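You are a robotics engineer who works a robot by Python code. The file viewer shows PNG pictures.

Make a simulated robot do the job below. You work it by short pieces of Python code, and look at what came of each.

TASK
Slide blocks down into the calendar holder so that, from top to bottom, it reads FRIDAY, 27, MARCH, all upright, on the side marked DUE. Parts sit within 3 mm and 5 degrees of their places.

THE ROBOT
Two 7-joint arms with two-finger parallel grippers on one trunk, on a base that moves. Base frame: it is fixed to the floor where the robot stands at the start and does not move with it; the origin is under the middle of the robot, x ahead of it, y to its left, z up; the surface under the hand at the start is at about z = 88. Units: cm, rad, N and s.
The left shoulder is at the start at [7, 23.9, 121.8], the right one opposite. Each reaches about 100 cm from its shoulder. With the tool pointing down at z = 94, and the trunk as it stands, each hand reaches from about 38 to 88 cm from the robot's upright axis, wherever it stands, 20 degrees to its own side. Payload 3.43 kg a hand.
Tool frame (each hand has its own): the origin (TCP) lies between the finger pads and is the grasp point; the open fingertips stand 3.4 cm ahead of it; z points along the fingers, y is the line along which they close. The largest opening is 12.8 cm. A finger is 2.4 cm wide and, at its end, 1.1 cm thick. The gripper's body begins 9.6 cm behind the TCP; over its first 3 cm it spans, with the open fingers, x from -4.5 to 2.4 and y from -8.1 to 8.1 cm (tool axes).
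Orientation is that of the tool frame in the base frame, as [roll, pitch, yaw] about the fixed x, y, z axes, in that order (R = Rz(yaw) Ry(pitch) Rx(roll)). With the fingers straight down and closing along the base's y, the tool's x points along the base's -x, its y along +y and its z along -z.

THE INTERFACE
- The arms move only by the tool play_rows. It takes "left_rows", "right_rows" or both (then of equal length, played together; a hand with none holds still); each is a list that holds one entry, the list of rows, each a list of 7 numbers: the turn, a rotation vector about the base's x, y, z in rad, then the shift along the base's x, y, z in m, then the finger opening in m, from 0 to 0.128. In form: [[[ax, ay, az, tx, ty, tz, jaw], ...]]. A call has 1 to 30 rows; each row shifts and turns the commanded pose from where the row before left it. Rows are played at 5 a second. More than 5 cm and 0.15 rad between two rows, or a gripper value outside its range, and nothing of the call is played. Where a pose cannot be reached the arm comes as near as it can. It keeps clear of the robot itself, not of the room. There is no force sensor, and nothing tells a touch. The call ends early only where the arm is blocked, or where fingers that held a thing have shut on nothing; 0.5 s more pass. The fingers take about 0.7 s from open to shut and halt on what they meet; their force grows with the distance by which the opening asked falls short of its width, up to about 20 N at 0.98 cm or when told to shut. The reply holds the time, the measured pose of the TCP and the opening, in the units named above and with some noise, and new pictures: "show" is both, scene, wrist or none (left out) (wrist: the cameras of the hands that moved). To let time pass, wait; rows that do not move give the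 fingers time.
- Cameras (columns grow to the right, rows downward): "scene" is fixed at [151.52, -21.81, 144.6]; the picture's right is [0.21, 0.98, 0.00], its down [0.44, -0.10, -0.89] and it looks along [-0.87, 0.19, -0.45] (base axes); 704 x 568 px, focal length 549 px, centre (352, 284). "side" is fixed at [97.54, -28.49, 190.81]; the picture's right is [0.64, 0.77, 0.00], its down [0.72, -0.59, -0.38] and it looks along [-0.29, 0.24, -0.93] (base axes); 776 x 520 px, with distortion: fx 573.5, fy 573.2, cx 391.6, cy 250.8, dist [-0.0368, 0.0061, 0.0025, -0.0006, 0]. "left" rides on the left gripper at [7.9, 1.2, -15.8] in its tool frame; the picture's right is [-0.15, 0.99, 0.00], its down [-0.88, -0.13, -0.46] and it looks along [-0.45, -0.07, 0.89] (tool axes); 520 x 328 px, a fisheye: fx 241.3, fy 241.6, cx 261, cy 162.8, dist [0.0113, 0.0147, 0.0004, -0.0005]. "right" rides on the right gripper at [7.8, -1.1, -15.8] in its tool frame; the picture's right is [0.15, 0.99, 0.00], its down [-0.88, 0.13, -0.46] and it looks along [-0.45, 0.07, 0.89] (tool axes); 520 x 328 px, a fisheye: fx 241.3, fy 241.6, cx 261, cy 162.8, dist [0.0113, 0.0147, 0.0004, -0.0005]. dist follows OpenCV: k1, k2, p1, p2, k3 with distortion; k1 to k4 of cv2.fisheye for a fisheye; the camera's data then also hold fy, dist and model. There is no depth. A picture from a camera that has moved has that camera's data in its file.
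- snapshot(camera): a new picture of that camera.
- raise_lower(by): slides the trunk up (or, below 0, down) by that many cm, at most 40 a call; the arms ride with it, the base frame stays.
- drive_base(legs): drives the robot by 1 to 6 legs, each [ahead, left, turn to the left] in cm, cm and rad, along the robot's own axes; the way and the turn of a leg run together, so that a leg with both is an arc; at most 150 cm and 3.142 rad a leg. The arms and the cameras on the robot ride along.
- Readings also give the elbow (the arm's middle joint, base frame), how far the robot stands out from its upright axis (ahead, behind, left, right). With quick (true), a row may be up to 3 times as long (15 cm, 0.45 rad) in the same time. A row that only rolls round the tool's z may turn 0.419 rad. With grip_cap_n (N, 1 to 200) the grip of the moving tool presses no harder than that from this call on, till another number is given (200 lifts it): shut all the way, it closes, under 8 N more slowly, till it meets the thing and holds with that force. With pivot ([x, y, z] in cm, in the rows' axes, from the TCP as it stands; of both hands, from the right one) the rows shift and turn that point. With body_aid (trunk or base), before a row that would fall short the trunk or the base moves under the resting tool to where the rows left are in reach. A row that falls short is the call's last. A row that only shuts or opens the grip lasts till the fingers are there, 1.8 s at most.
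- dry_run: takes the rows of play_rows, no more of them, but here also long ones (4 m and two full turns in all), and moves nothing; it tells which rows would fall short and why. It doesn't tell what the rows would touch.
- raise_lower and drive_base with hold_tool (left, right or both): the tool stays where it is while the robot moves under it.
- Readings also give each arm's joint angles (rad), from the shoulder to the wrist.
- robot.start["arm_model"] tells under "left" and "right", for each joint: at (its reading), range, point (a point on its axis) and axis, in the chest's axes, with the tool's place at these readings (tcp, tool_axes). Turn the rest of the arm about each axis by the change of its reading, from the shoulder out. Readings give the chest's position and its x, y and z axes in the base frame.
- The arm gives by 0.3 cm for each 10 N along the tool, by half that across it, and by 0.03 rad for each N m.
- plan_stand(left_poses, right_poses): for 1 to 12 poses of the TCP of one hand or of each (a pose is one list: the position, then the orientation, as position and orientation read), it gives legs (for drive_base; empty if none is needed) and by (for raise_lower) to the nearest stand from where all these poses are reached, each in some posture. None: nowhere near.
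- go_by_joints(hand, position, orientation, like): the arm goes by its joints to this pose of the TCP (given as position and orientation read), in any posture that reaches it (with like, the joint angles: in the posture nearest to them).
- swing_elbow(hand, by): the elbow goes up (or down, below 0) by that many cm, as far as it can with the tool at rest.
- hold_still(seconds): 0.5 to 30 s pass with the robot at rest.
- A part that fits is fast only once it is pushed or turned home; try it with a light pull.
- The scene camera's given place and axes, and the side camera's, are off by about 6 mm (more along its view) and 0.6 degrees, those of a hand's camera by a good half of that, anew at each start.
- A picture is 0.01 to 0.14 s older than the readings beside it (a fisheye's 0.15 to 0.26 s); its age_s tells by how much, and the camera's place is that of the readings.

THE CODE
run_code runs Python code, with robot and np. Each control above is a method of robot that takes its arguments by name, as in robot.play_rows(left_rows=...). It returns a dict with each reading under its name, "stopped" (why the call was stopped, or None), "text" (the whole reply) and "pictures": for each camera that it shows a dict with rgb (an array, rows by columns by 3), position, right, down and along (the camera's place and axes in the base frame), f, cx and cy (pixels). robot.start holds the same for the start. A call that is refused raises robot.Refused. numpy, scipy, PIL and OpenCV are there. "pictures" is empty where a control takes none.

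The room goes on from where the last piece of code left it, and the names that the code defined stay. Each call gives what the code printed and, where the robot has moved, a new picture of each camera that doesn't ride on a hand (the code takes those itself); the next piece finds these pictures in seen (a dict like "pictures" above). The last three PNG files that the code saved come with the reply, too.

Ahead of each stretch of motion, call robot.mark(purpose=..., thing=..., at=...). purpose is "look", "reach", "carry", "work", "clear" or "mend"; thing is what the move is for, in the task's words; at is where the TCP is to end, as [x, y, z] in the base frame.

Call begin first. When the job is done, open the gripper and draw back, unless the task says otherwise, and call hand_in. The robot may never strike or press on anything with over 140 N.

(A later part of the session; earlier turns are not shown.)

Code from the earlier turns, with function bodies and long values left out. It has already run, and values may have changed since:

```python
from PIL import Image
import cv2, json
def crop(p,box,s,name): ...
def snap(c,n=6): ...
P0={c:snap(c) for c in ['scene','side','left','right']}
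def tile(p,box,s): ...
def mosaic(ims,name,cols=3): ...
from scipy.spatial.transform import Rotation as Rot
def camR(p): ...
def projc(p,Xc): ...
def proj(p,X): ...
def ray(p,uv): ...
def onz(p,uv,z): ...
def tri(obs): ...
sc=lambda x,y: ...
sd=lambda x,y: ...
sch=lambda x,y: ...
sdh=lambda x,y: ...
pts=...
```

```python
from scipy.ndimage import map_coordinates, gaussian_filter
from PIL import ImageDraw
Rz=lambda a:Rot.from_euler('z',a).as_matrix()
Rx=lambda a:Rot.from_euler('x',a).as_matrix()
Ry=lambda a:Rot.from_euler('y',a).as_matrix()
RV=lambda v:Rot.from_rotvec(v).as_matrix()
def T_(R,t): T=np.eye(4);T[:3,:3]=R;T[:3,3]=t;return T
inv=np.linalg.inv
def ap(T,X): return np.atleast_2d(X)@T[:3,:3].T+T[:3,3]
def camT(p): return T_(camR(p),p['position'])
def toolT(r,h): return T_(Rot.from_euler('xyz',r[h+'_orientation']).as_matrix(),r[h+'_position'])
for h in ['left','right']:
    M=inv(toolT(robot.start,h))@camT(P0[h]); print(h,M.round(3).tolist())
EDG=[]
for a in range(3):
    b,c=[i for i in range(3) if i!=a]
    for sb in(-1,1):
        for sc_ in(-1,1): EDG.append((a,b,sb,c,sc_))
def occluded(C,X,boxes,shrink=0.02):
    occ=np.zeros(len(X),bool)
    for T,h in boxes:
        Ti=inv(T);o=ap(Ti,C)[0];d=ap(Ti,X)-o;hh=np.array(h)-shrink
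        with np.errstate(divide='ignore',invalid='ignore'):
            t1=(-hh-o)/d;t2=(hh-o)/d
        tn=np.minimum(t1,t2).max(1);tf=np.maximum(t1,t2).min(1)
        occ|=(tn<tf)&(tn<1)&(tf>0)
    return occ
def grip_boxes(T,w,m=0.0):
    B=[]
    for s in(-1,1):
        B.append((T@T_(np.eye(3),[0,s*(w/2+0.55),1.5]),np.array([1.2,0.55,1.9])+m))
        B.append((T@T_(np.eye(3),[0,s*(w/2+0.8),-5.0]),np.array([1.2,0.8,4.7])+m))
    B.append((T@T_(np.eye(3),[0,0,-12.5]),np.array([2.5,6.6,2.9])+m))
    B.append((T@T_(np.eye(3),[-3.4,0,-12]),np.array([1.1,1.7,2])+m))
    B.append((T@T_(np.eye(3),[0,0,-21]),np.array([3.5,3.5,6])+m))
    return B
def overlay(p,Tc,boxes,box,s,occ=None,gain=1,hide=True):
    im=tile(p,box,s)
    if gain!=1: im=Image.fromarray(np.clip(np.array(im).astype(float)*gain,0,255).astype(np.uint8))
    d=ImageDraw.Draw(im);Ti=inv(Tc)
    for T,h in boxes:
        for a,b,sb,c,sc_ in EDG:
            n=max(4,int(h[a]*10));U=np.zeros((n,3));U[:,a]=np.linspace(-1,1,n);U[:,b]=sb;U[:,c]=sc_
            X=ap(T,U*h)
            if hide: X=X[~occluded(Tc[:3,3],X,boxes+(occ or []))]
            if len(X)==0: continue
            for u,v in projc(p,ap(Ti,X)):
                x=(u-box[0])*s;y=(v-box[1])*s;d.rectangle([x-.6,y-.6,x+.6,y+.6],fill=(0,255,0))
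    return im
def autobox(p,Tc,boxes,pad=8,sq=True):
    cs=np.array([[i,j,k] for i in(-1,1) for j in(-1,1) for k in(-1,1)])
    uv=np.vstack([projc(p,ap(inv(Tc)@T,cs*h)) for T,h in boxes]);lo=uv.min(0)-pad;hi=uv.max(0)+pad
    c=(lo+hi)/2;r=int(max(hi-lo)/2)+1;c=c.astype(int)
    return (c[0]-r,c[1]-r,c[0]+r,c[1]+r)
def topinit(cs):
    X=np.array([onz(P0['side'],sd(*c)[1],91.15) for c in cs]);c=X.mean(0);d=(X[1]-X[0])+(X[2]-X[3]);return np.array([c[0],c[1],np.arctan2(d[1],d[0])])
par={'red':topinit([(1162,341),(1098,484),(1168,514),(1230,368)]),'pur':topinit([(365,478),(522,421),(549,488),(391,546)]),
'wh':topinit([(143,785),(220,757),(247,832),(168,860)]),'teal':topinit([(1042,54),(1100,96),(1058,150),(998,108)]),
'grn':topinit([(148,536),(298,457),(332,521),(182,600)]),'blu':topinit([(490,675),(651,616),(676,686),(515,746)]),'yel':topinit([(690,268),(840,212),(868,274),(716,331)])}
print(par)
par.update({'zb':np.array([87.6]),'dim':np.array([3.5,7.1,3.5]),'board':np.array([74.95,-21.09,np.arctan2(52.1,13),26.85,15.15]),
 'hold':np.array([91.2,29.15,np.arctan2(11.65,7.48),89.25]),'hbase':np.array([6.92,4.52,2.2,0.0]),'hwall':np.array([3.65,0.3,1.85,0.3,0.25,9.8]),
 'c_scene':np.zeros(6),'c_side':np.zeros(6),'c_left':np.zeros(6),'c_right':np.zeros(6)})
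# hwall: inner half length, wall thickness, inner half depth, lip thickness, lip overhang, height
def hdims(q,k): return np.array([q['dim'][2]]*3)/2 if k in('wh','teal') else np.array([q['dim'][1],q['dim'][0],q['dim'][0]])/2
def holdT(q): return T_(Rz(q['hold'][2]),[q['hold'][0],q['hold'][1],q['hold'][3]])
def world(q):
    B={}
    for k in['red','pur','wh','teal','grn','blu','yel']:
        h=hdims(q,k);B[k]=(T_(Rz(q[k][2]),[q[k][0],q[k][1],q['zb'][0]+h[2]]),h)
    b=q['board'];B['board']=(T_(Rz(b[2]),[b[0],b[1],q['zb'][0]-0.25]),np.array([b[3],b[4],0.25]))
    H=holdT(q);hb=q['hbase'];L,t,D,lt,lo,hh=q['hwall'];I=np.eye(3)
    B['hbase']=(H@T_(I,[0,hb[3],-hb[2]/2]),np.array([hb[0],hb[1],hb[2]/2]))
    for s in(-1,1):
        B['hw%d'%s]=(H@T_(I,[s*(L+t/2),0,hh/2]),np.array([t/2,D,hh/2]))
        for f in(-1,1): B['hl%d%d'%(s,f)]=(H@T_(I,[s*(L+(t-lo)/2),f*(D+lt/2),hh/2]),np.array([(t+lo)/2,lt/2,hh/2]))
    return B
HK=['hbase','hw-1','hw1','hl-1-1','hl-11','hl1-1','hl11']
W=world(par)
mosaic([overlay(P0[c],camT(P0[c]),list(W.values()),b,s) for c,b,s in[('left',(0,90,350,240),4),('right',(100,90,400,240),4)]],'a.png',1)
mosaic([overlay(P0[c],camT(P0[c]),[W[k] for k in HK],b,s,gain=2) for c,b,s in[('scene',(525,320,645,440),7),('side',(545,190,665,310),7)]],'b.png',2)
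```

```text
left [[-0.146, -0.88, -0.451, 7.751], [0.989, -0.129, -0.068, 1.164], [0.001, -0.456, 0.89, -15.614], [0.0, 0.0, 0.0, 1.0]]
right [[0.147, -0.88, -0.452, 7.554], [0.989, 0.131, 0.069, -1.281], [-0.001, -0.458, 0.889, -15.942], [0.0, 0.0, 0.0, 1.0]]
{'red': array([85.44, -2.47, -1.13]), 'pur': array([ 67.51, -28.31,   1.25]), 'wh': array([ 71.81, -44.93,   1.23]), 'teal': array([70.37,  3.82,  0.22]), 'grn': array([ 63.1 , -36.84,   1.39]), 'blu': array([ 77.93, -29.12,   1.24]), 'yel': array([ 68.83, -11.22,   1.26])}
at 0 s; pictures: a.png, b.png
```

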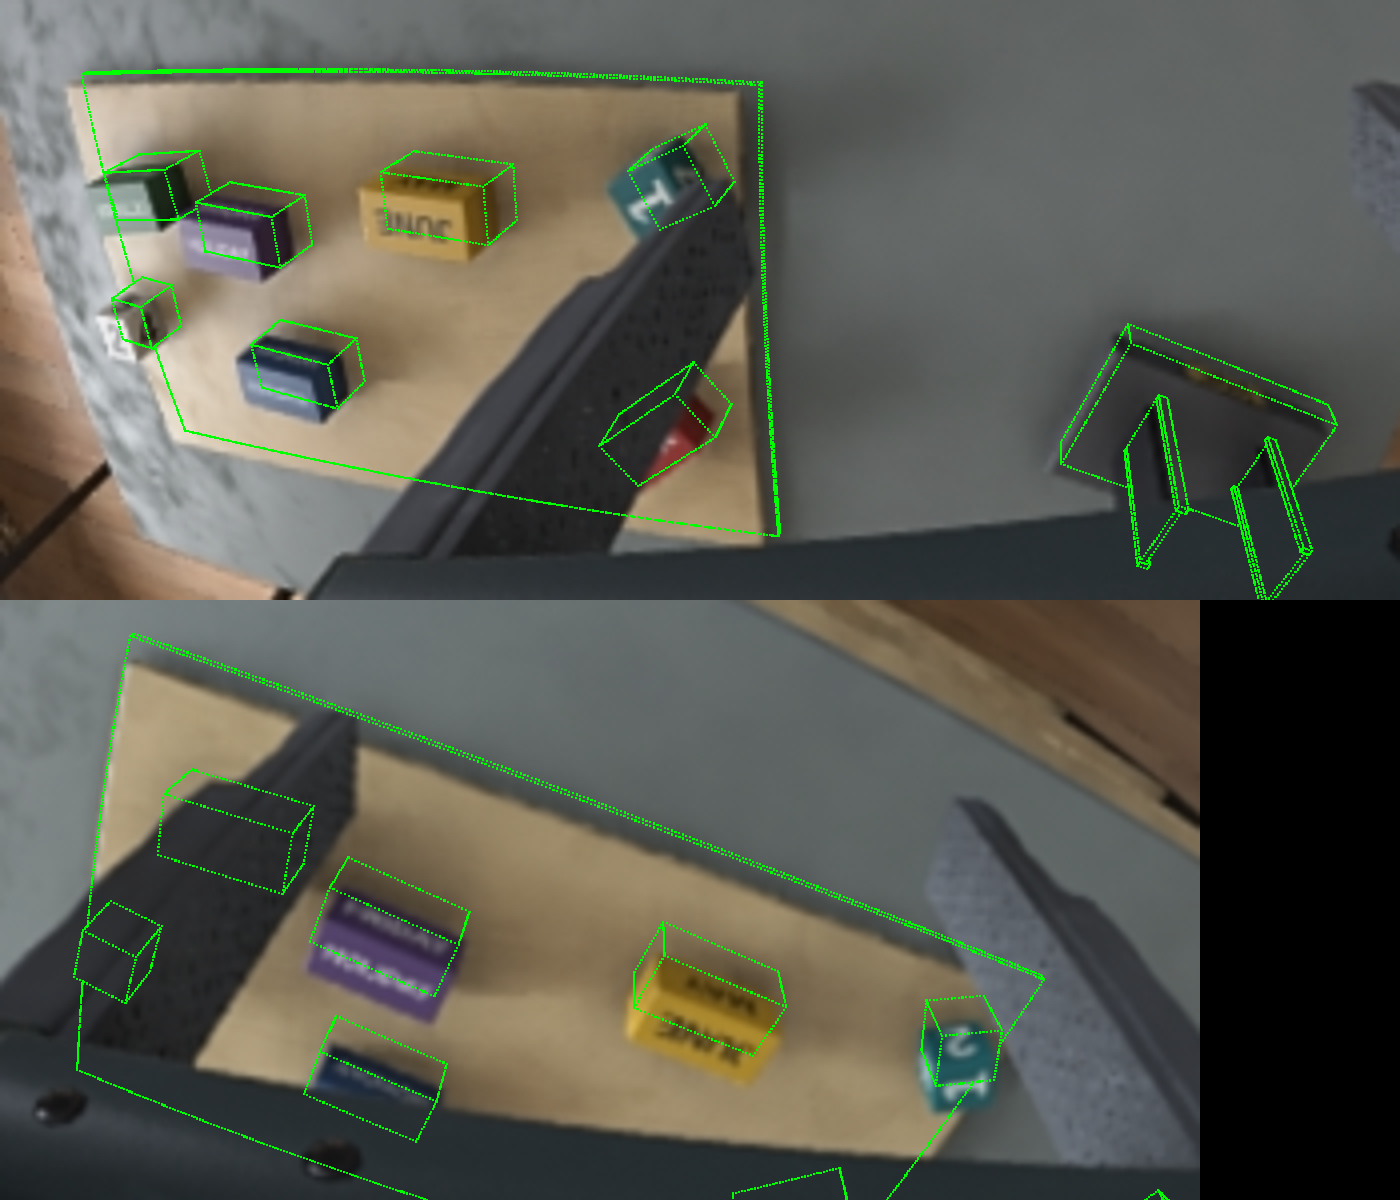

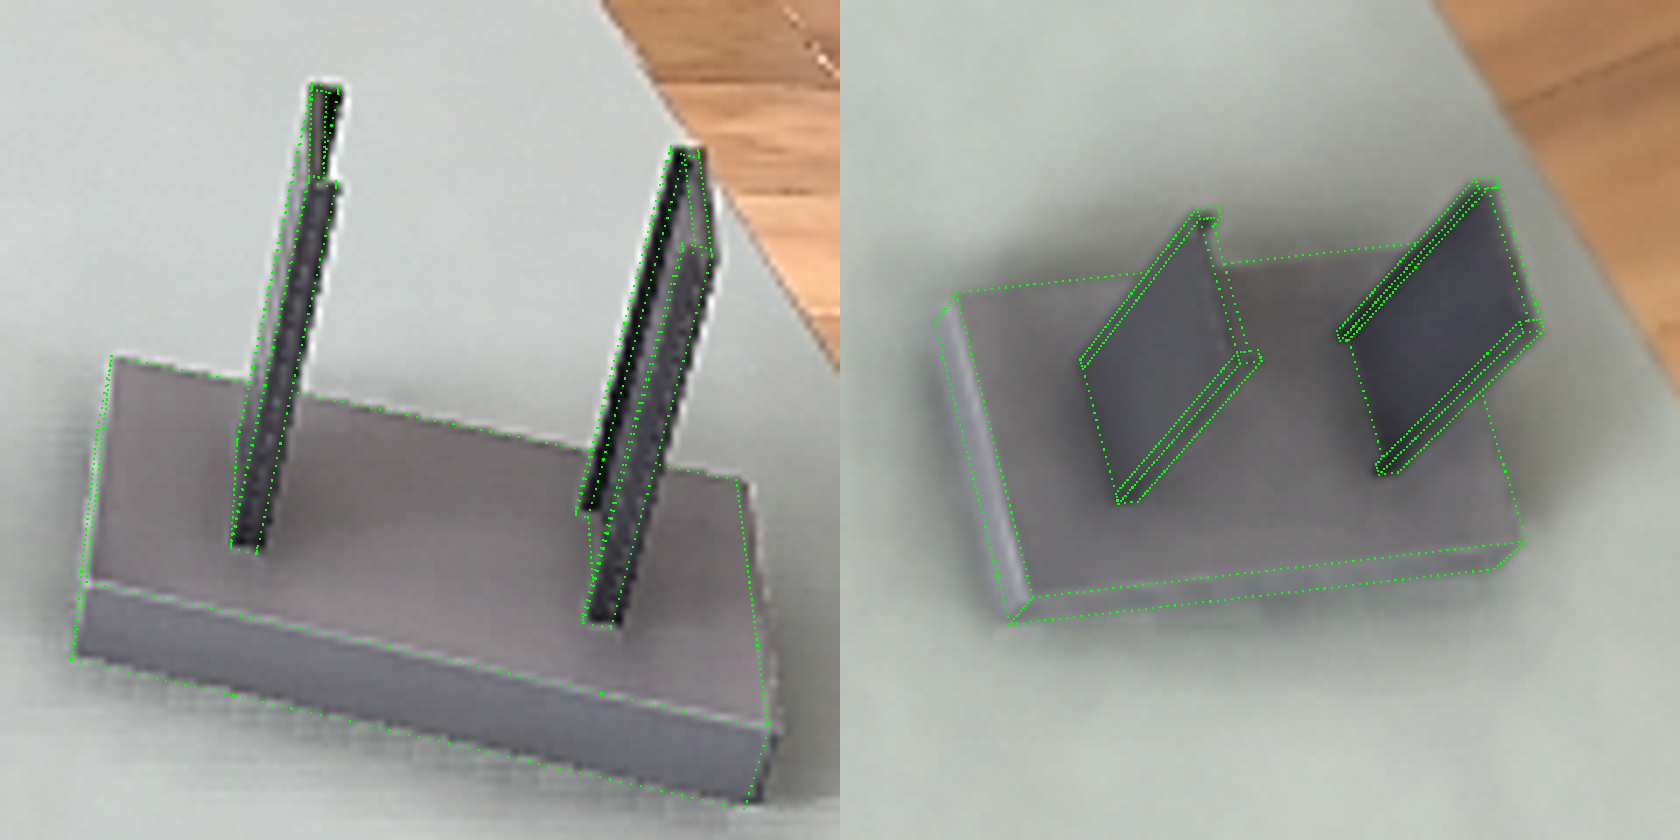

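```python
MNT={'left':T_(camR({'right':[-0.146,0.989,0.0],'down':[-0.88,-0.13,-0.457],'along':[-0.452,-0.067,0.89]}),[7.9,1.2,-15.8]),
     'right':T_(camR({'right':[0.146,0.989,0.0],'down':[-0.88,0.13,-0.457],'along':[-0.452,0.067,0.89]}),[7.8,-1.1,-15.8])}
for h in MNT:
    T=camT(P0[h])@inv(MNT[h]);print(h,T[:3,3],Rot.from_matrix(T[:3,:3]).as_euler('xyz').round(4).tolist())
G={h:grip_boxes(camT(P0[h])@inv(MNT[h]),12.8) for h in MNT}
mosaic([overlay(P0[c],camT(P0[c]),G[c][:5],(0,60,520,328),3) for c in MNT],'a.png',1)
mosaic([overlay(P0[c],camT(P0[c]),G[h][:5],b,s) for c,h,b,s in[('scene','left',(440,60,590,210),5),('scene','right',(180,60,330,240),4),('side','left',(460,0,590,130),5),('side','right',(155,70,305,220),5)]],'b.png',2)
```

```text
left [ 64.71  23.75 118.92] [-3.1412, -0.0027, -3.1408]
right [ 49.43 -17.63 116.68] [3.1409, -0.0004, 3.1414]
at 0 s; pictures: a.png, b.png
```

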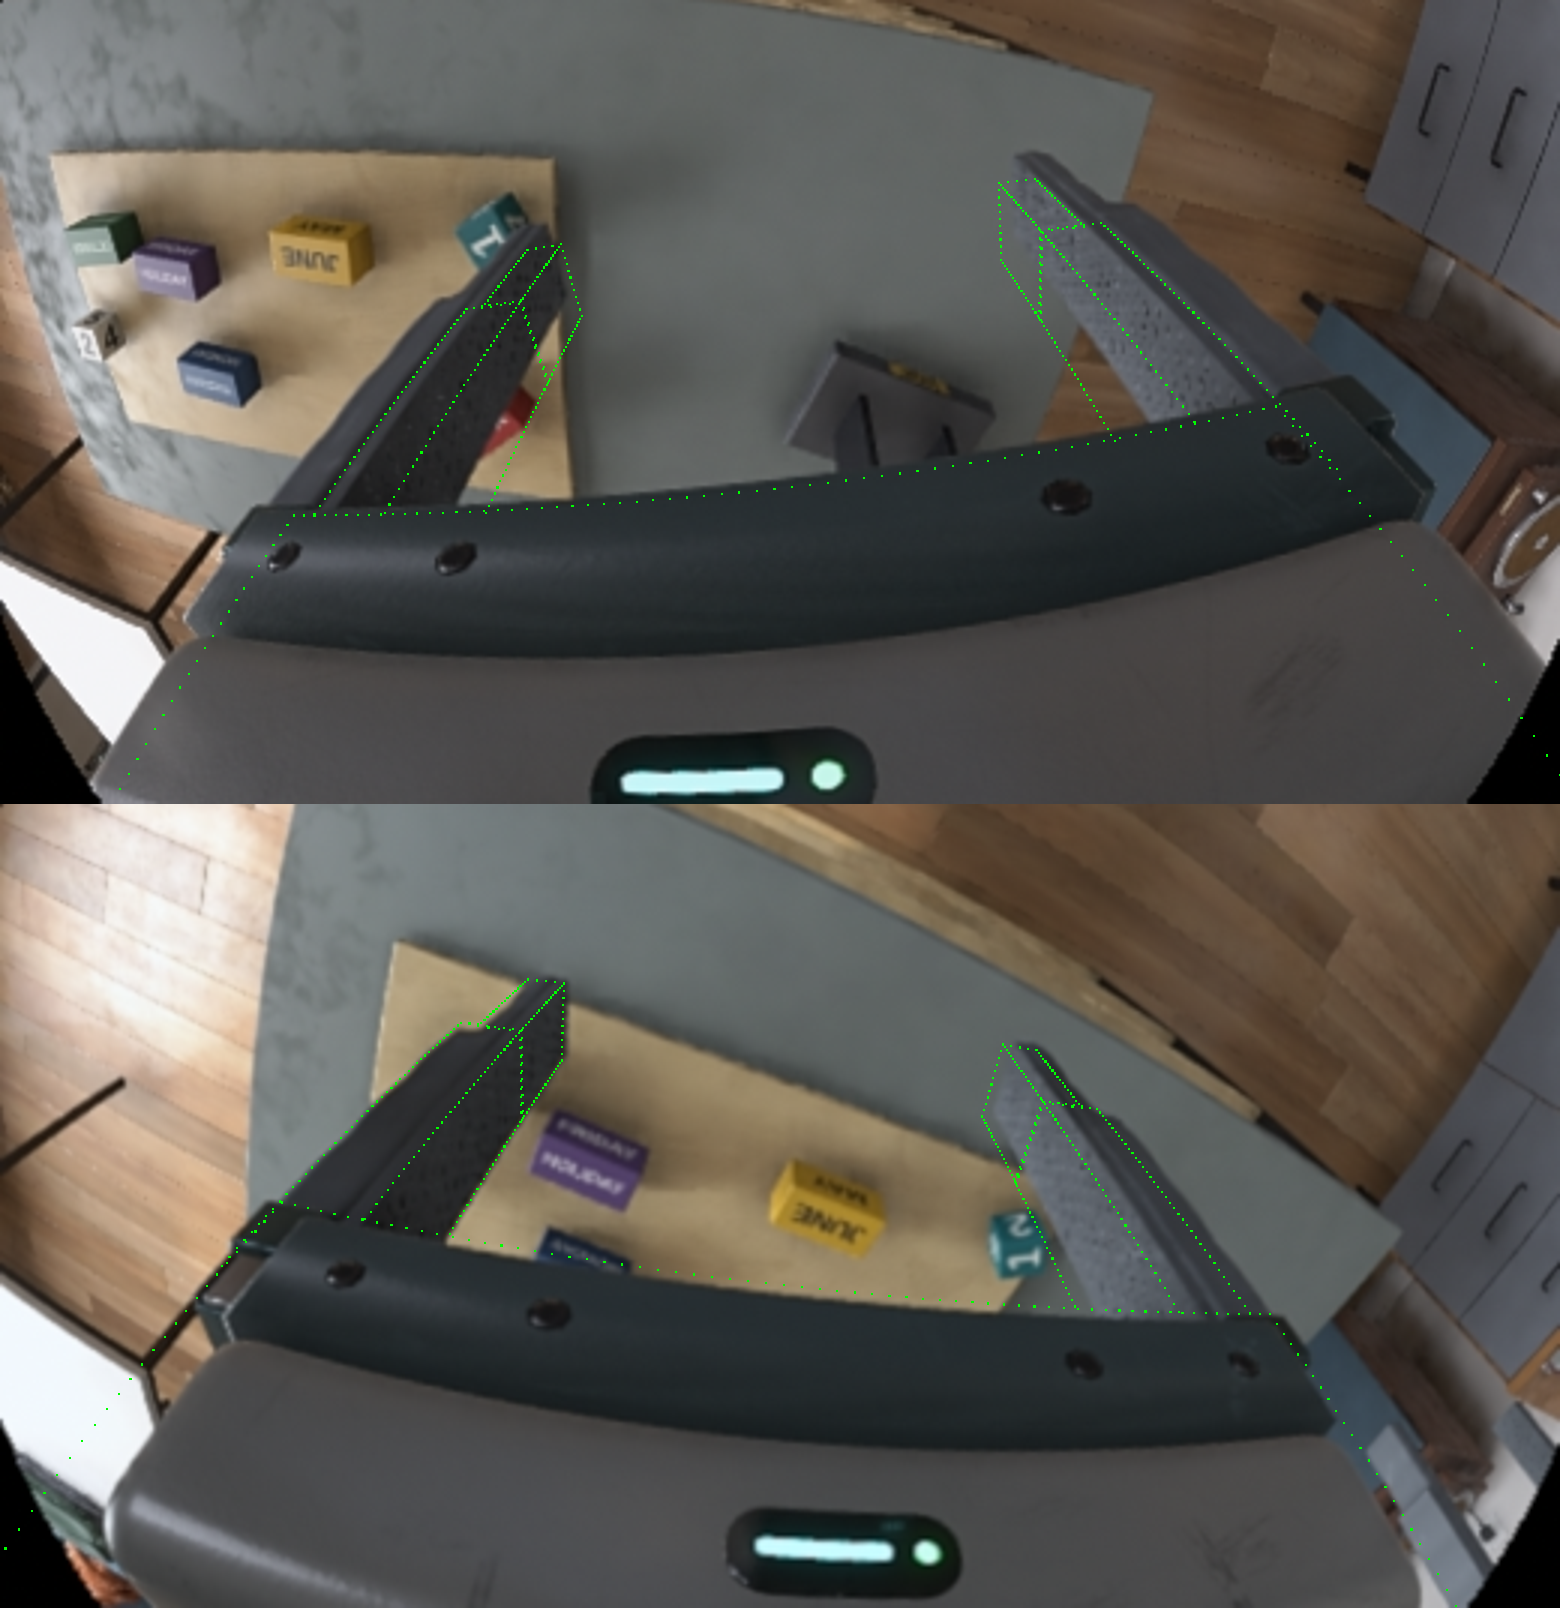

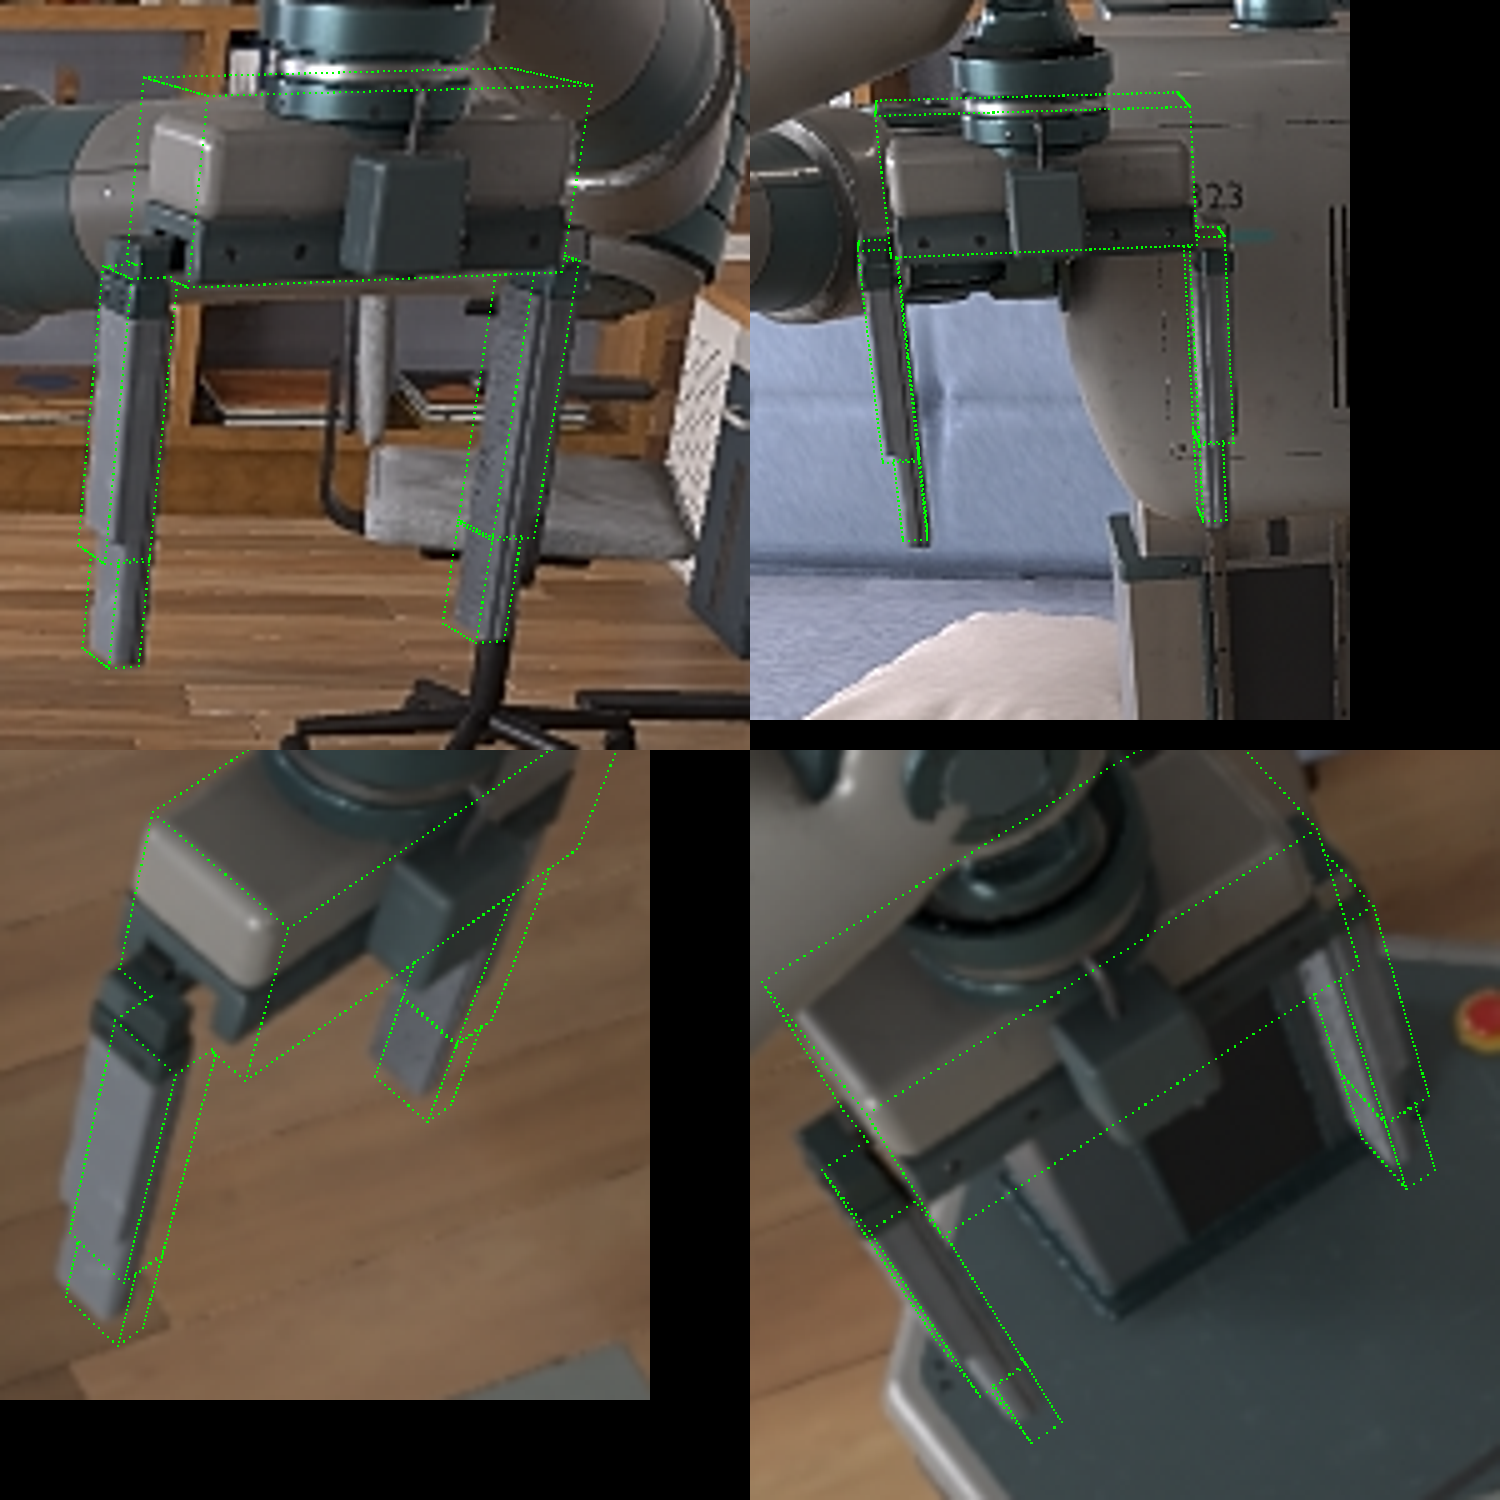

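```python
def tg(p,box,s,g=1.0):
    im=tile(p,box,s); return Image.fromarray((255*(np.array(im)/255.)**(1/g)).astype(np.uint8))
mosaic([tg(P0['left'],(110,125,210,225),8,1.5),tg(P0['left'],(325,100,425,200),8,1.5),tg(P0['right'],(110,110,210,210),8,1.5),tg(P0['right'],(320,130,420,230),8,1.5)],'a.png',2)
def blob(p,uv,r=9):
    g=p['rgb'].astype(float);u,v=uv
    for _ in range(3):
        x0,y0=int(u-r),int(v-r);s=g[y0:y0+2*r+1,x0:x0+2*r+1];d=(s[...,2]+s[...,1])/2-s[...,0]
        bg=np.median(d);w=np.clip((bg-d)/max(bg,1)-0.35,0,0.4)*(s.mean(2)<70)
        yy,xx=np.mgrid[:2*r+1,:2*r+1];w*=(np.hypot(xx+x0+.5-u,yy+y0+.5-v)<r);u=(w*xx).sum()/w.sum()+x0+.5;v=(w*yy).sum()/w.sum()+y0+.5
    return u,v
SCR={'left':[(283/3,60+556/3),(455/3,60+559/3),(1066/3,60+497/3),(1287/3,60+449/3)],'right':[(346/3,60+(1274-804)/3),(548/3,60+(1314-804)/3),(1084/3,60+(1364-804)/3),(1243/3,60+(1364-804)/3)]}
for h in SCR: print(np.array(SCR[h]).round(1).tolist(), np.array([blob(P0[h],u) for u in SCR[h]]).round(1).tolist())
```

```text
[[94.3, 245.3], [151.7, 246.3], [355.3, 225.7], [429.0, 209.7]] [[95.5, 245.2], [152.4, 245.7], [355.9, 225.3], [429.2, 209.4]]
[[115.3, 216.7], [182.7, 230.0], [361.3, 246.7], [414.3, 246.7]] [[115.6, 216.1], [183.4, 229.5], [361.6, 246.9], [415.1, 246.9]]
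at 0 s; pictures: a.png
```

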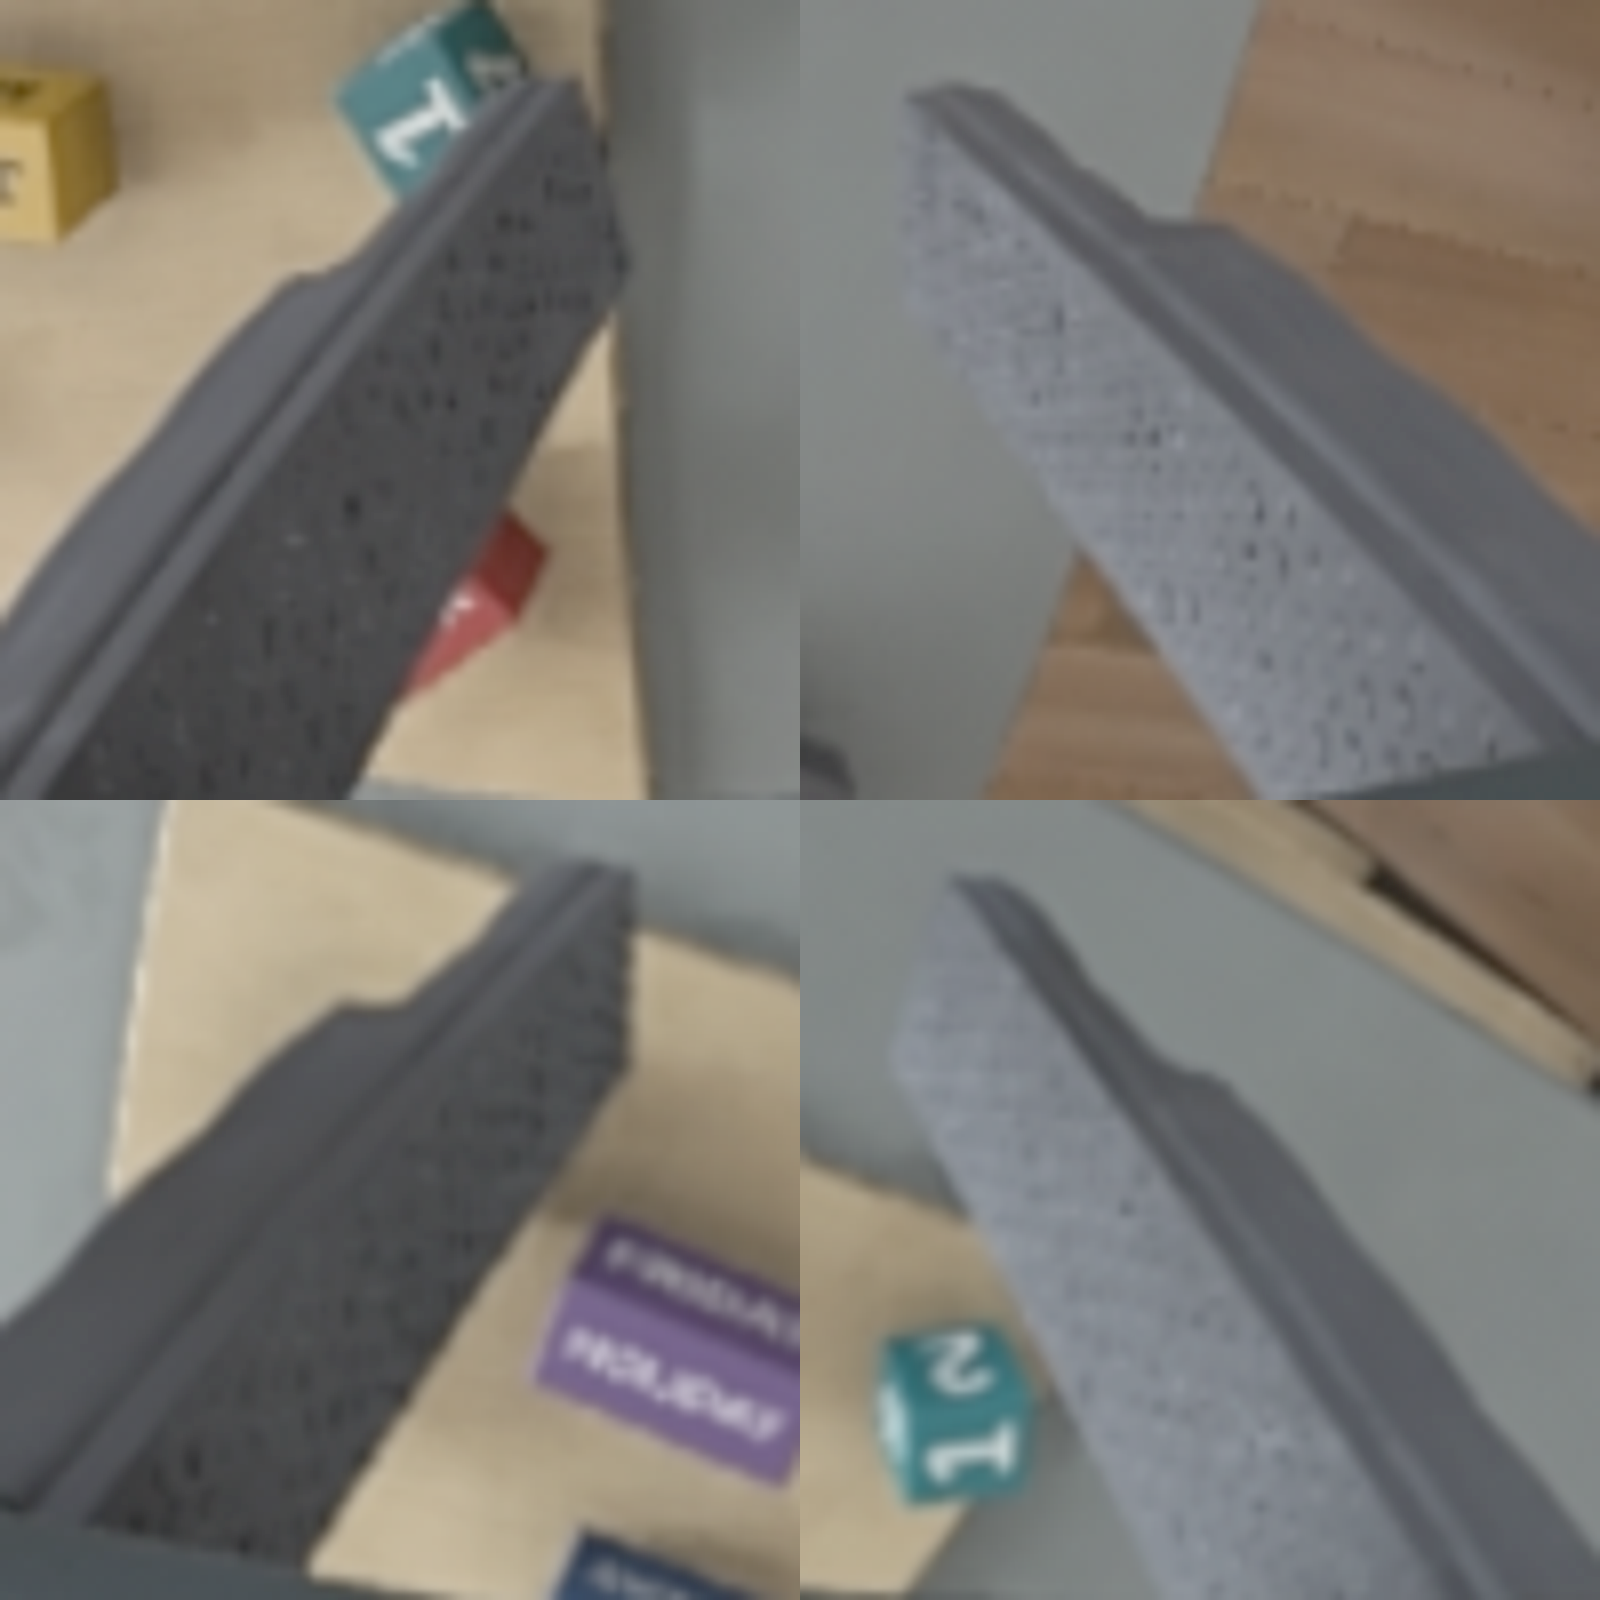

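```python
def D6(v): return T_(RV(v[3:6]),v[:3])
prior={'c_scene':(np.zeros(6),np.array([.6,.6,1.2,.01,.01,.01])),'c_side':(np.zeros(6),np.array([.6,.6,1.2,.01,.01,.01])),
'c_left':(np.zeros(6),np.array([.35,.35,.7,.006,.006,.006])),'c_right':(np.zeros(6),np.array([.35,.35,.7,.006,.006,.006])),
'hwall':(par['hwall'].copy(),np.array([.2,.1,.2,.1,.1,.5])),'hbase':(par['hbase'].copy(),np.array([.5,.5,.5,.3]))}
par['scr']=np.array([2.5,3.0,5.5,-10.6]);prior['scr']=(par['scr'].copy(),np.array([.3,1,1,1]))
par['fin']=np.array([1.2,3.4,0.0]);prior['fin']=(par['fin'].copy(),np.array([.04,.06,.03]))
ST={}
def tool(q,s,h): return ST[s]['tool'][h]@D6(q['t_%s_%s'%(s,h)])
def camq(q,s,c):
    if c in MNT: return tool(q,s,c)@MNT[c]@D6(q['c_'+c])
    return camT(P0[c])@D6(q['c_'+c])
def addstate(s,pics,w,objs=None,tools=None):
    ST[s]={'pics':pics,'tool':tools or {h:camT(pics[h])@inv(MNT[h]) for h in MNT},'w':w,'objs':dict(objs or {})}
    for h in MNT:
        k='t_%s_%s'%(s,h);par[k]=np.zeros(6);prior[k]=(np.zeros(6),np.array([.12,.12,.12,.002,.002,.002]))
def wbox(q,k):
    if k in('red','pur','wh','teal','grn','blu','yel'):
        h=hdims(q,k);return (T_(Rz(q[k][2]),[q[k][0],q[k][1],q['zb'][0]+h[2]]),h)
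    if k=='board':
        b=q['board'];return (T_(Rz(b[2]),[b[0],b[1],q['zb'][0]-0.25]),np.array([b[3],b[4],0.25]))
    H=holdT(q);hb=q['hbase'];L,t,D,lt,lo,hh=q['hwall'];I=np.eye(3)
    if k=='hbase': return (H@T_(I,[0,hb[3],-hb[2]/2]),np.array([hb[0],hb[1],hb[2]/2]))
    if k[:2]=='hw': s=int(k[2:]);return (H@T_(I,[s*(L+t/2),0,hh/2]),np.array([t/2,D,hh/2]))
    s,f={'hl-1-1':(-1,-1),'hl-11':(-1,1),'hl1-1':(1,-1),'hl11':(1,1)}[k]
    return (H@T_(I,[s*(L+(t-lo)/2),f*(D+lt/2),hh/2]),np.array([(t+lo)/2,lt/2,hh/2]))
BK=['red','pur','wh','teal','grn','blu','yel'];ALL=BK+['board']+HK
def obox(q,s,k):
    if k in ST[s]['objs']: return ST[s]['objs'][k](q,s)
    if k[0]=='F':
        h='left' if k[1]=='l' else 'right';sg=1 if k[2]=='+' else -1;f=q['fin'];w=ST[s]['w'][h]/2+f[2]
        return (tool(q,s,h)@T_(np.eye(3),[0,sg*(w+0.55),f[1]-5.5]),np.array([f[0],0.55,5.5]))
    return wbox(q,k)
PO=[]
def addpt(s,c,fn,uv,sig=0.7): PO.append((s,c,fn,np.array(uv,float),sig))
def cor(s,k,U):
    def f(q): T,h=obox(q,s,k);return ap(T,np.array(U)*h)
    return f
def scrf(s,h): return lambda q:ap(tool(q,s,h),[[q['scr'][0],y,q['scr'][3]] for y in(-q['scr'][2],-q['scr'][1],q['scr'][1],q['scr'][2])])
addstate(0,P0,{'left':12.8,'right':12.8})
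for h in MNT: addpt(0,h,scrf(0,h),SCR[h],0.5)
addpt(0,'left',cor(0,'Fl-',[[1,1,1],[-1,1,1]]),[(110+577/8,125+80/8),(110+634/8,125+265/8)],0.5)
addpt(0,'left',cor(0,'Fl+',[[1,-1,1],[-1,-1,1]]),[(325+103/8,100+95/8),(325+107/8,100+308/8)],0.6)
addpt(0,'right',cor(0,'Fr-',[[1,1,1],[-1,1,1]]),[(110+638/8,110+72/8),(110+630/8,110+266/8)],0.5)
addpt(0,'right',cor(0,'Fr+',[[1,-1,1],[-1,-1,1]]),[(320+147/8,130+76/8),(320+90/8,130+258/8)],0.5)
NP0=len(PO)
# coarse links (dropped once edges lock)
def nearest(k,X):
    T,h=wbox(par,k);return np.sign(ap(inv(T),X)[0])
for n,o in pts.items():
    k=n[:-1]
    if k in('board','red','pur','wh','hb'):
        k='hbase' if k=='hb' else k;U=nearest(k,tri(o)[0]);U[2]=1
        addpt(0,'scene',cor(0,k,[U]),[o[0][1]],1);addpt(0,'side',cor(0,k,[U]),[o[1][1]],1)
        L={'board1':(66/4,90+86/4),'board2':(739/4,90+93/4),'board4':(170/4,90+440/4),'hb1':(255+198/8,160+143/8),'hb2':(255+57/8,160+384/8),'pur1':(10+272/8,110+275/8),'pur2':(10+424/8,110+300/8),'pur3':(10+442/8,110+402/8)}
        R={'board1':(100+126/4,90+62/4),'pur1':(165+16.5,150+19.5),'pur2':(165+48.5,150+33.2),'pur3':(165+43.5,150+46.5),'pur4':(165+11.5,150+32.8)}
        if n in L: addpt(0,'left',cor(0,k,[U]),[L[n]],1)
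        if n in R: addpt(0,'right',cor(0,k,[U]),[R[n]],1)
addpt(0,'side',cor(0,'Fl+',[[1,-1,1],[-1,-1,1]]),[(460+369/5,(1052-750)/5),(460+422/5,(1097-750)/5)],1)
addpt(0,'side',cor(0,'Fl-',[[1,-1,1],[-1,-1,1]]),[(460+55/5,(1278-750)/5),(460+108/5,(1325-750)/5)],1)
addpt(0,'scene',cor(0,'Fl+',[[1,-1,1],[-1,-1,1]]),[(440+455/5,60+620/5),(440+485/5,60+640/5)],1)
addpt(0,'scene',cor(0,'Fl-',[[1,-1,1],[-1,1,1]]),[(440+89/5,60+647/5),(440+143/5,60+663/5)],1)
addpt(0,'scene',cor(0,'Fr-',[[-1,0,1]]),[(180+(919-750)/4,60+546/4)],1)
addpt(0,'scene',cor(0,'Fr+',[[-1,0,1]]),[(180+(1217-750)/4,60+528/4)],1)
EO={}
def resid_blocks():
    B=[]
    for s,c,fn,uv,sig in PO:
        B.append(lambda q,s=s,c=c,fn=fn,uv=uv,sig=sig:((projc(P0[c],ap(inv(camq(q,s,c)),fn(q)))-uv)/sig).ravel())
    for (s,c,k),(U,N,uv,sig) in EO.items():
        def f(q,s=s,c=c,k=k,U=U,N=N,uv=uv,sig=sig):
            T,h=obox(q,s,k);e=((projc(P0[c],ap(inv(camq(q,s,c))@T,U*h))-uv)*N).sum(1)
            return np.sign(e)*np.sqrt(np.log1p((e/0.6)**2))*0.6/sig
        B.append(f)
    for k,(m,sg) in prior.items(): B.append(lambda q,k=k,m=m,sg=sg:(q[k]-m)/sg)
    return B+EXTRA
EXTRA=[]
class Trk(dict):
    def __getitem__(s,k): s.used.add(k);return dict.__getitem__(s,k)
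SD={}
def solve(free=None,it=6):
    free=list(par) if free is None else free;off={};n=0
    for k in free: off[k]=n;n+=len(par[k])
    B=[]
    for f in resid_blocks():
        t=Trk(par);t.used=set();f(t);u=[k for k in t.used if k in off]
        if u:B.append((f,u))
    lam=1e-6
    for _ in range(it):
        Hh=np.eye(n)*1e-6;g=np.zeros(n);c0=0;m=0
        for f,u in B:
            r=f(par);c0+=r@r;m+=len(r);J=[];ix=[]
            for k in u:
                for i in range(len(par[k])):
                    q=dict(par);v=par[k].astype(float).copy();v[i]+=1e-5;q[k]=v;J.append((f(q)-r)/1e-5);ix.append(off[k]+i)
            J=np.array(J);Hh[np.ix_(ix,ix)]+=J@J.T;g[ix]+=J@r
        d=-np.linalg.solve(Hh,g);a=1
        for _ in range(6):
            q=dict(par)
            for k in free:q[k]=par[k]+a*d[off[k]:off[k]+len(par[k])]
            c1=sum((f(q)**2).sum() for f,u in B)
            if c1<c0: par.update(q);break
            a/=2
        if c0-c1<0.05:break
    sd_=np.sqrt(np.diag(inv(Hh)))
    for k in free:SD[k]=sd_[off[k]:off[k]+len(par[k])]
    return round(min(c0,c1),1),m
print(solve())
np.set_printoptions(precision=3)
for k in par: print(k,par[k],SD[k])
```

```text
(np.float64(49.1), 207)
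red [86.224 -2.9   -1.1  ] [0.173 0.14  0.016]
pur [ 68.594 -28.376   1.269] [0.161 0.161 0.015]
wh [ 72.749 -44.799   1.308] [0.205 0.221 0.025]
teal [70.37   3.824  0.215] [1000. 1000. 1000.]
grn [ 63.103 -36.842   1.393] [1000. 1000. 1000.]
blu [ 77.933 -29.122   1.238] [1000. 1000. 1000.]
yel [ 68.831 -11.222   1.259] [1000. 1000. 1000.]
zb [88.777] [0.195]
dim [3.402 7.188 3.437] [0.071 0.085 0.078]
board [ 75.921 -21.307   1.325  26.374  14.917] [0.165 0.154 0.003 0.117 0.083]
hold [91.833 28.206  0.998 90.021] [0.323 0.249 0.011 0.216]
hbase [6.844 4.435 2.2   0.   ] [0.075 0.091 0.5   0.3  ]
hwall [3.65 0.3  1.85 0.3  0.25 9.8 ] [0.2 0.1 0.2 0.1 0.1 0.5]
c_scene [-0.084 -0.062  0.276  0.001 -0.002  0.004] [0.373 0.372 0.389 0.004 0.004 0.002]
c_side [ 0.365  0.078  0.25  -0.006 -0.     0.   ] [0.386 0.454 0.352 0.005 0.004 0.003]
c_left [-0.014  0.513  1.32  -0.002  0.001  0.003] [0.041 0.074 0.104 0.004 0.002 0.002]
c_right [-0.176  0.039  0.311 -0.003 -0.004  0.   ] [0.049 0.081 0.107 0.004 0.002 0.002]
scr [  2.296   2.902   5.278 -10.326] [0.127 0.074 0.132 0.151]
fin [1.135 3.395 0.02 ] [0.016 0.059 0.026]
t_0_left [-0.037 -0.025 -0.089  0.    -0.001 -0.   ] [0.109 0.111 0.103 0.002 0.002 0.002]
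t_0_right [ 0.044  0.017  0.086 -0.     0.001 -0.   ] [0.11  0.111 0.104 0.002 0.002 0.002]
at 0 s; pictures: none, as the robot has not moved
```

```python
def prep(p):
    if 'lab' not in p:
        L=cv2.cvtColor(p['rgb'].astype(np.float32)/255,cv2.COLOR_RGB2Lab);p['lab']=[gaussian_filter(L[...,i],0.5)*w for i,w in enumerate((1,0.8,0.8))]
    return p['lab']
def edges(s,c,keys,rng=2.0,step=2.5,thr=1.5,sig=1.0):
    p=ST[s]['pics'][c];L=prep(p);Tc=camq(par,s,c);Ti=inv(Tc);C=Tc[:3,3]
    occ=[obox(par,s,k) for k in ALL];Hh,Ww=L[0].shape
    gb={h:grip_boxes(tool(par,s,h),ST[s]['w'][h],0.15) for h in MNT}
    for h in MNT:
        if h!=c: gb[h].append((tool(par,s,h)@T_(np.eye(3),[6,0,-17]),np.array([4.,3,3])))
    for k in keys:
        T,h=obox(par,s,k);o=ap(inv(T),C)[0];out=[]
        for a,b,sb,c_,sc_ in EDG:
            vb=sb*o[b]>h[b];vc=sc_*o[c_]>h[c_]
            if not(vb or vc):continue
            if k=='board' and not(c_==2 and sc_==1 and not vb):continue
            if k[:2] in('hw','hl') and (vb and vc):continue
            if k[:2]=='hw' and a!=1:continue
            if k[0]=='F':
                inner=-1 if k[2]=='+' else 1
                if (vb and vc) or not((b==1 and sb==inner) or (c_==1 and sc_==inner)):continue
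            E=np.zeros((2,3));E[:,a]=[-1,1];E[:,b]=sb;E[:,c_]=sc_;Xe=ap(Ti@T,E*h)
            if Xe[:,2].max()<1:continue
            ln=np.linalg.norm(np.diff(projc(p,Xe),axis=0))
            if ln<6:continue
            n=min(25,max(2,int((ln-4)/step)));U=np.repeat(E[:1],n,0);U[:,a]=np.linspace(-1,1,n)*(1-max(5/ln,0.12))
            X=ap(T,U*h);uv=projc(p,ap(Ti,X));U2=U.copy();U2[:,a]+=0.01;t=projc(p,ap(Ti@T,U2*h))-uv;t/=np.linalg.norm(t,axis=1)[:,None];N=np.c_[-t[:,1],t[:,0]]
            ok=(uv[:,0]>6)&(uv[:,0]<Ww-6)&(uv[:,1]>6)&(uv[:,1]<Hh-6)&(ap(Ti,X)[:,2]>1)
            if c in MNT: ok&=np.hypot(uv[:,0]-261,uv[:,1]-163)<262
            if k[0]=='F':
                hh='left' if k[1]=='l' else 'right';oh='right' if hh=='left' else 'left'
                ok&=~occluded(C,X,occ+gb[oh]+gb[hh][4:]+(gb[hh][:2] if k[2]=='+' else gb[hh][2:4]))
            else: ok&=~occluded(C,X,occ+gb['left']+gb['right'])
            if k in BK or k=='hbase':   # skip edges beside a face seen nearly edge-on
                for v,ax in((vb,c_),(vc,b)):
                    if v:
                        U3=U.copy();U3[:,ax]*=-1;wd=np.abs(((projc(p,ap(Ti@T,U3*h))-uv)*N).sum(1));ok&=wd>2.5
            if not ok.any():continue
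            U,uv,N,t=U[ok],uv[ok],N[ok],t[ok];ds=np.arange(-rng-0.75,rng+0.76,0.25);g2=0
            for ch in L:
                pr=0
                for e in(-1,0,1):
                    Q=uv[:,None]+N[:,None]*ds[None,:,None]+e*t[:,None]-0.5;pr=pr+map_coordinates(ch,[Q[...,1],Q[...,0]],order=1)/3
                g2=g2+(pr[:,4:]-pr[:,:-4])**2
            g=gaussian_filter(np.sqrt(g2),(0,1.0));dd=ds[2:-2];j=g.argmax(1)
            for i in range(len(U)):
                if 0<j[i]<len(dd)-1 and g[i,j[i]]>thr:
                    y0,y1,y2=g[i,j[i]-1:j[i]+2];d=dd[j[i]]+0.25*0.5*(y0-y2)/(y0-2*y1+y2-1e-9);out.append((U[i],N[i],uv[i]+d*N[i]))
        if len(out)>3: EO[(s,c,k)]=tuple(np.array(x) for x in zip(*out))+(sig,)
        else: EO.pop((s,c,k),None)
FK=['Fl-','Fl+','Fr-','Fr+']
for i,rng in enumerate((2.5,2,1.5,1.5)):
    for c in P0: edges(0,c,ALL+FK,rng)
    if i==1: PO=PO[:NP0]+PO[-6:]
    print(solve())
for k in par: print(k,par[k],SD[k])
def show(s,c,keys,size=700,pad=10,gain=1,extra=()):
    Tc=camq(par,s,c);p=ST[s]['pics'][c];B=[obox(par,s,k) for k in keys];bx=autobox(p,Tc,B,pad)
    return overlay(p,Tc,B+[obox(par,s,k) for k in extra],bx,size/(bx[2]-bx[0]),gain=gain)
mosaic([overlay(P0[c],camq(par,0,c),[obox(par,0,k) for k in ALL+FK],b,s) for c,b,s in[('left',(0,90,400,240),4),('right',(100,90,420,240),4),('scene',(50,310,440,470),4)]],'a.png',1)
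mosaic([show(0,c,HK,gain=2) for c in('scene','side','left')],'b.png',2)
```

```text
(np.float64(373.2), 1721)
(np.float64(252.6), 1616)
(np.float64(168.9), 1567)
(np.float64(163.2), 1551)
red [86.379 -2.866 -1.079] [0.135 0.108 0.011]
pur [ 68.692 -28.444   1.251] [0.127 0.132 0.012]
wh [ 73.043 -44.789   1.278] [0.15  0.172 0.021]
teal [70.357  3.642  0.249] [0.135 0.106 0.032]
grn [ 63.111 -36.635   1.351] [0.141 0.156 0.021]
blu [ 77.825 -28.805   1.228] [0.139 0.141 0.02 ]
yel [ 69.095 -11.296   1.303] [0.121 0.11  0.019]
zb [88.766] [0.15]
dim [3.531 7.1   3.539] [0.024 0.042 0.033]
board [ 75.866 -21.277   1.326  26.376  14.849] [0.159 0.124 0.003 0.082 0.089]
hold [91.908 28.235  0.993 90.087] [0.151 0.136 0.005 0.154]
hbase [ 6.833  4.492  1.991 -0.056] [0.043 0.035 0.052 0.06 ]
hwall [3.632 0.325 1.819 0.281 0.326 9.538] [0.049 0.052 0.077 0.079 0.051 0.147]
c_scene [ 0.223  0.     0.203  0.002 -0.005  0.003] [0.255 0.226 0.305 0.002 0.002 0.001]
c_side [ 0.35   0.575  0.372 -0.001  0.     0.001] [0.209 0.263 0.281 0.003 0.002 0.002]
c_left [-0.024  0.485  1.264 -0.003  0.001  0.003] [0.029 0.054 0.086 0.002 0.002 0.001]
c_right [-0.174  0.005  0.255 -0.005 -0.003 -0.001] [0.034 0.058 0.087 0.003 0.002 0.001]
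scr [  2.337   2.905   5.282 -10.366] [0.081 0.046 0.083 0.112]
fin [1.14  3.393 0.025] [0.013 0.059 0.02 ]
t_0_left [-0.05  -0.045 -0.098  0.    -0.     0.   ] [0.094 0.105 0.096 0.001 0.002 0.002]
t_0_right [ 0.074  0.038  0.085  0.     0.    -0.   ] [0.096 0.104 0.097 0.002 0.002 0.002]
at 0 s; pictures: a.png, b.png
```

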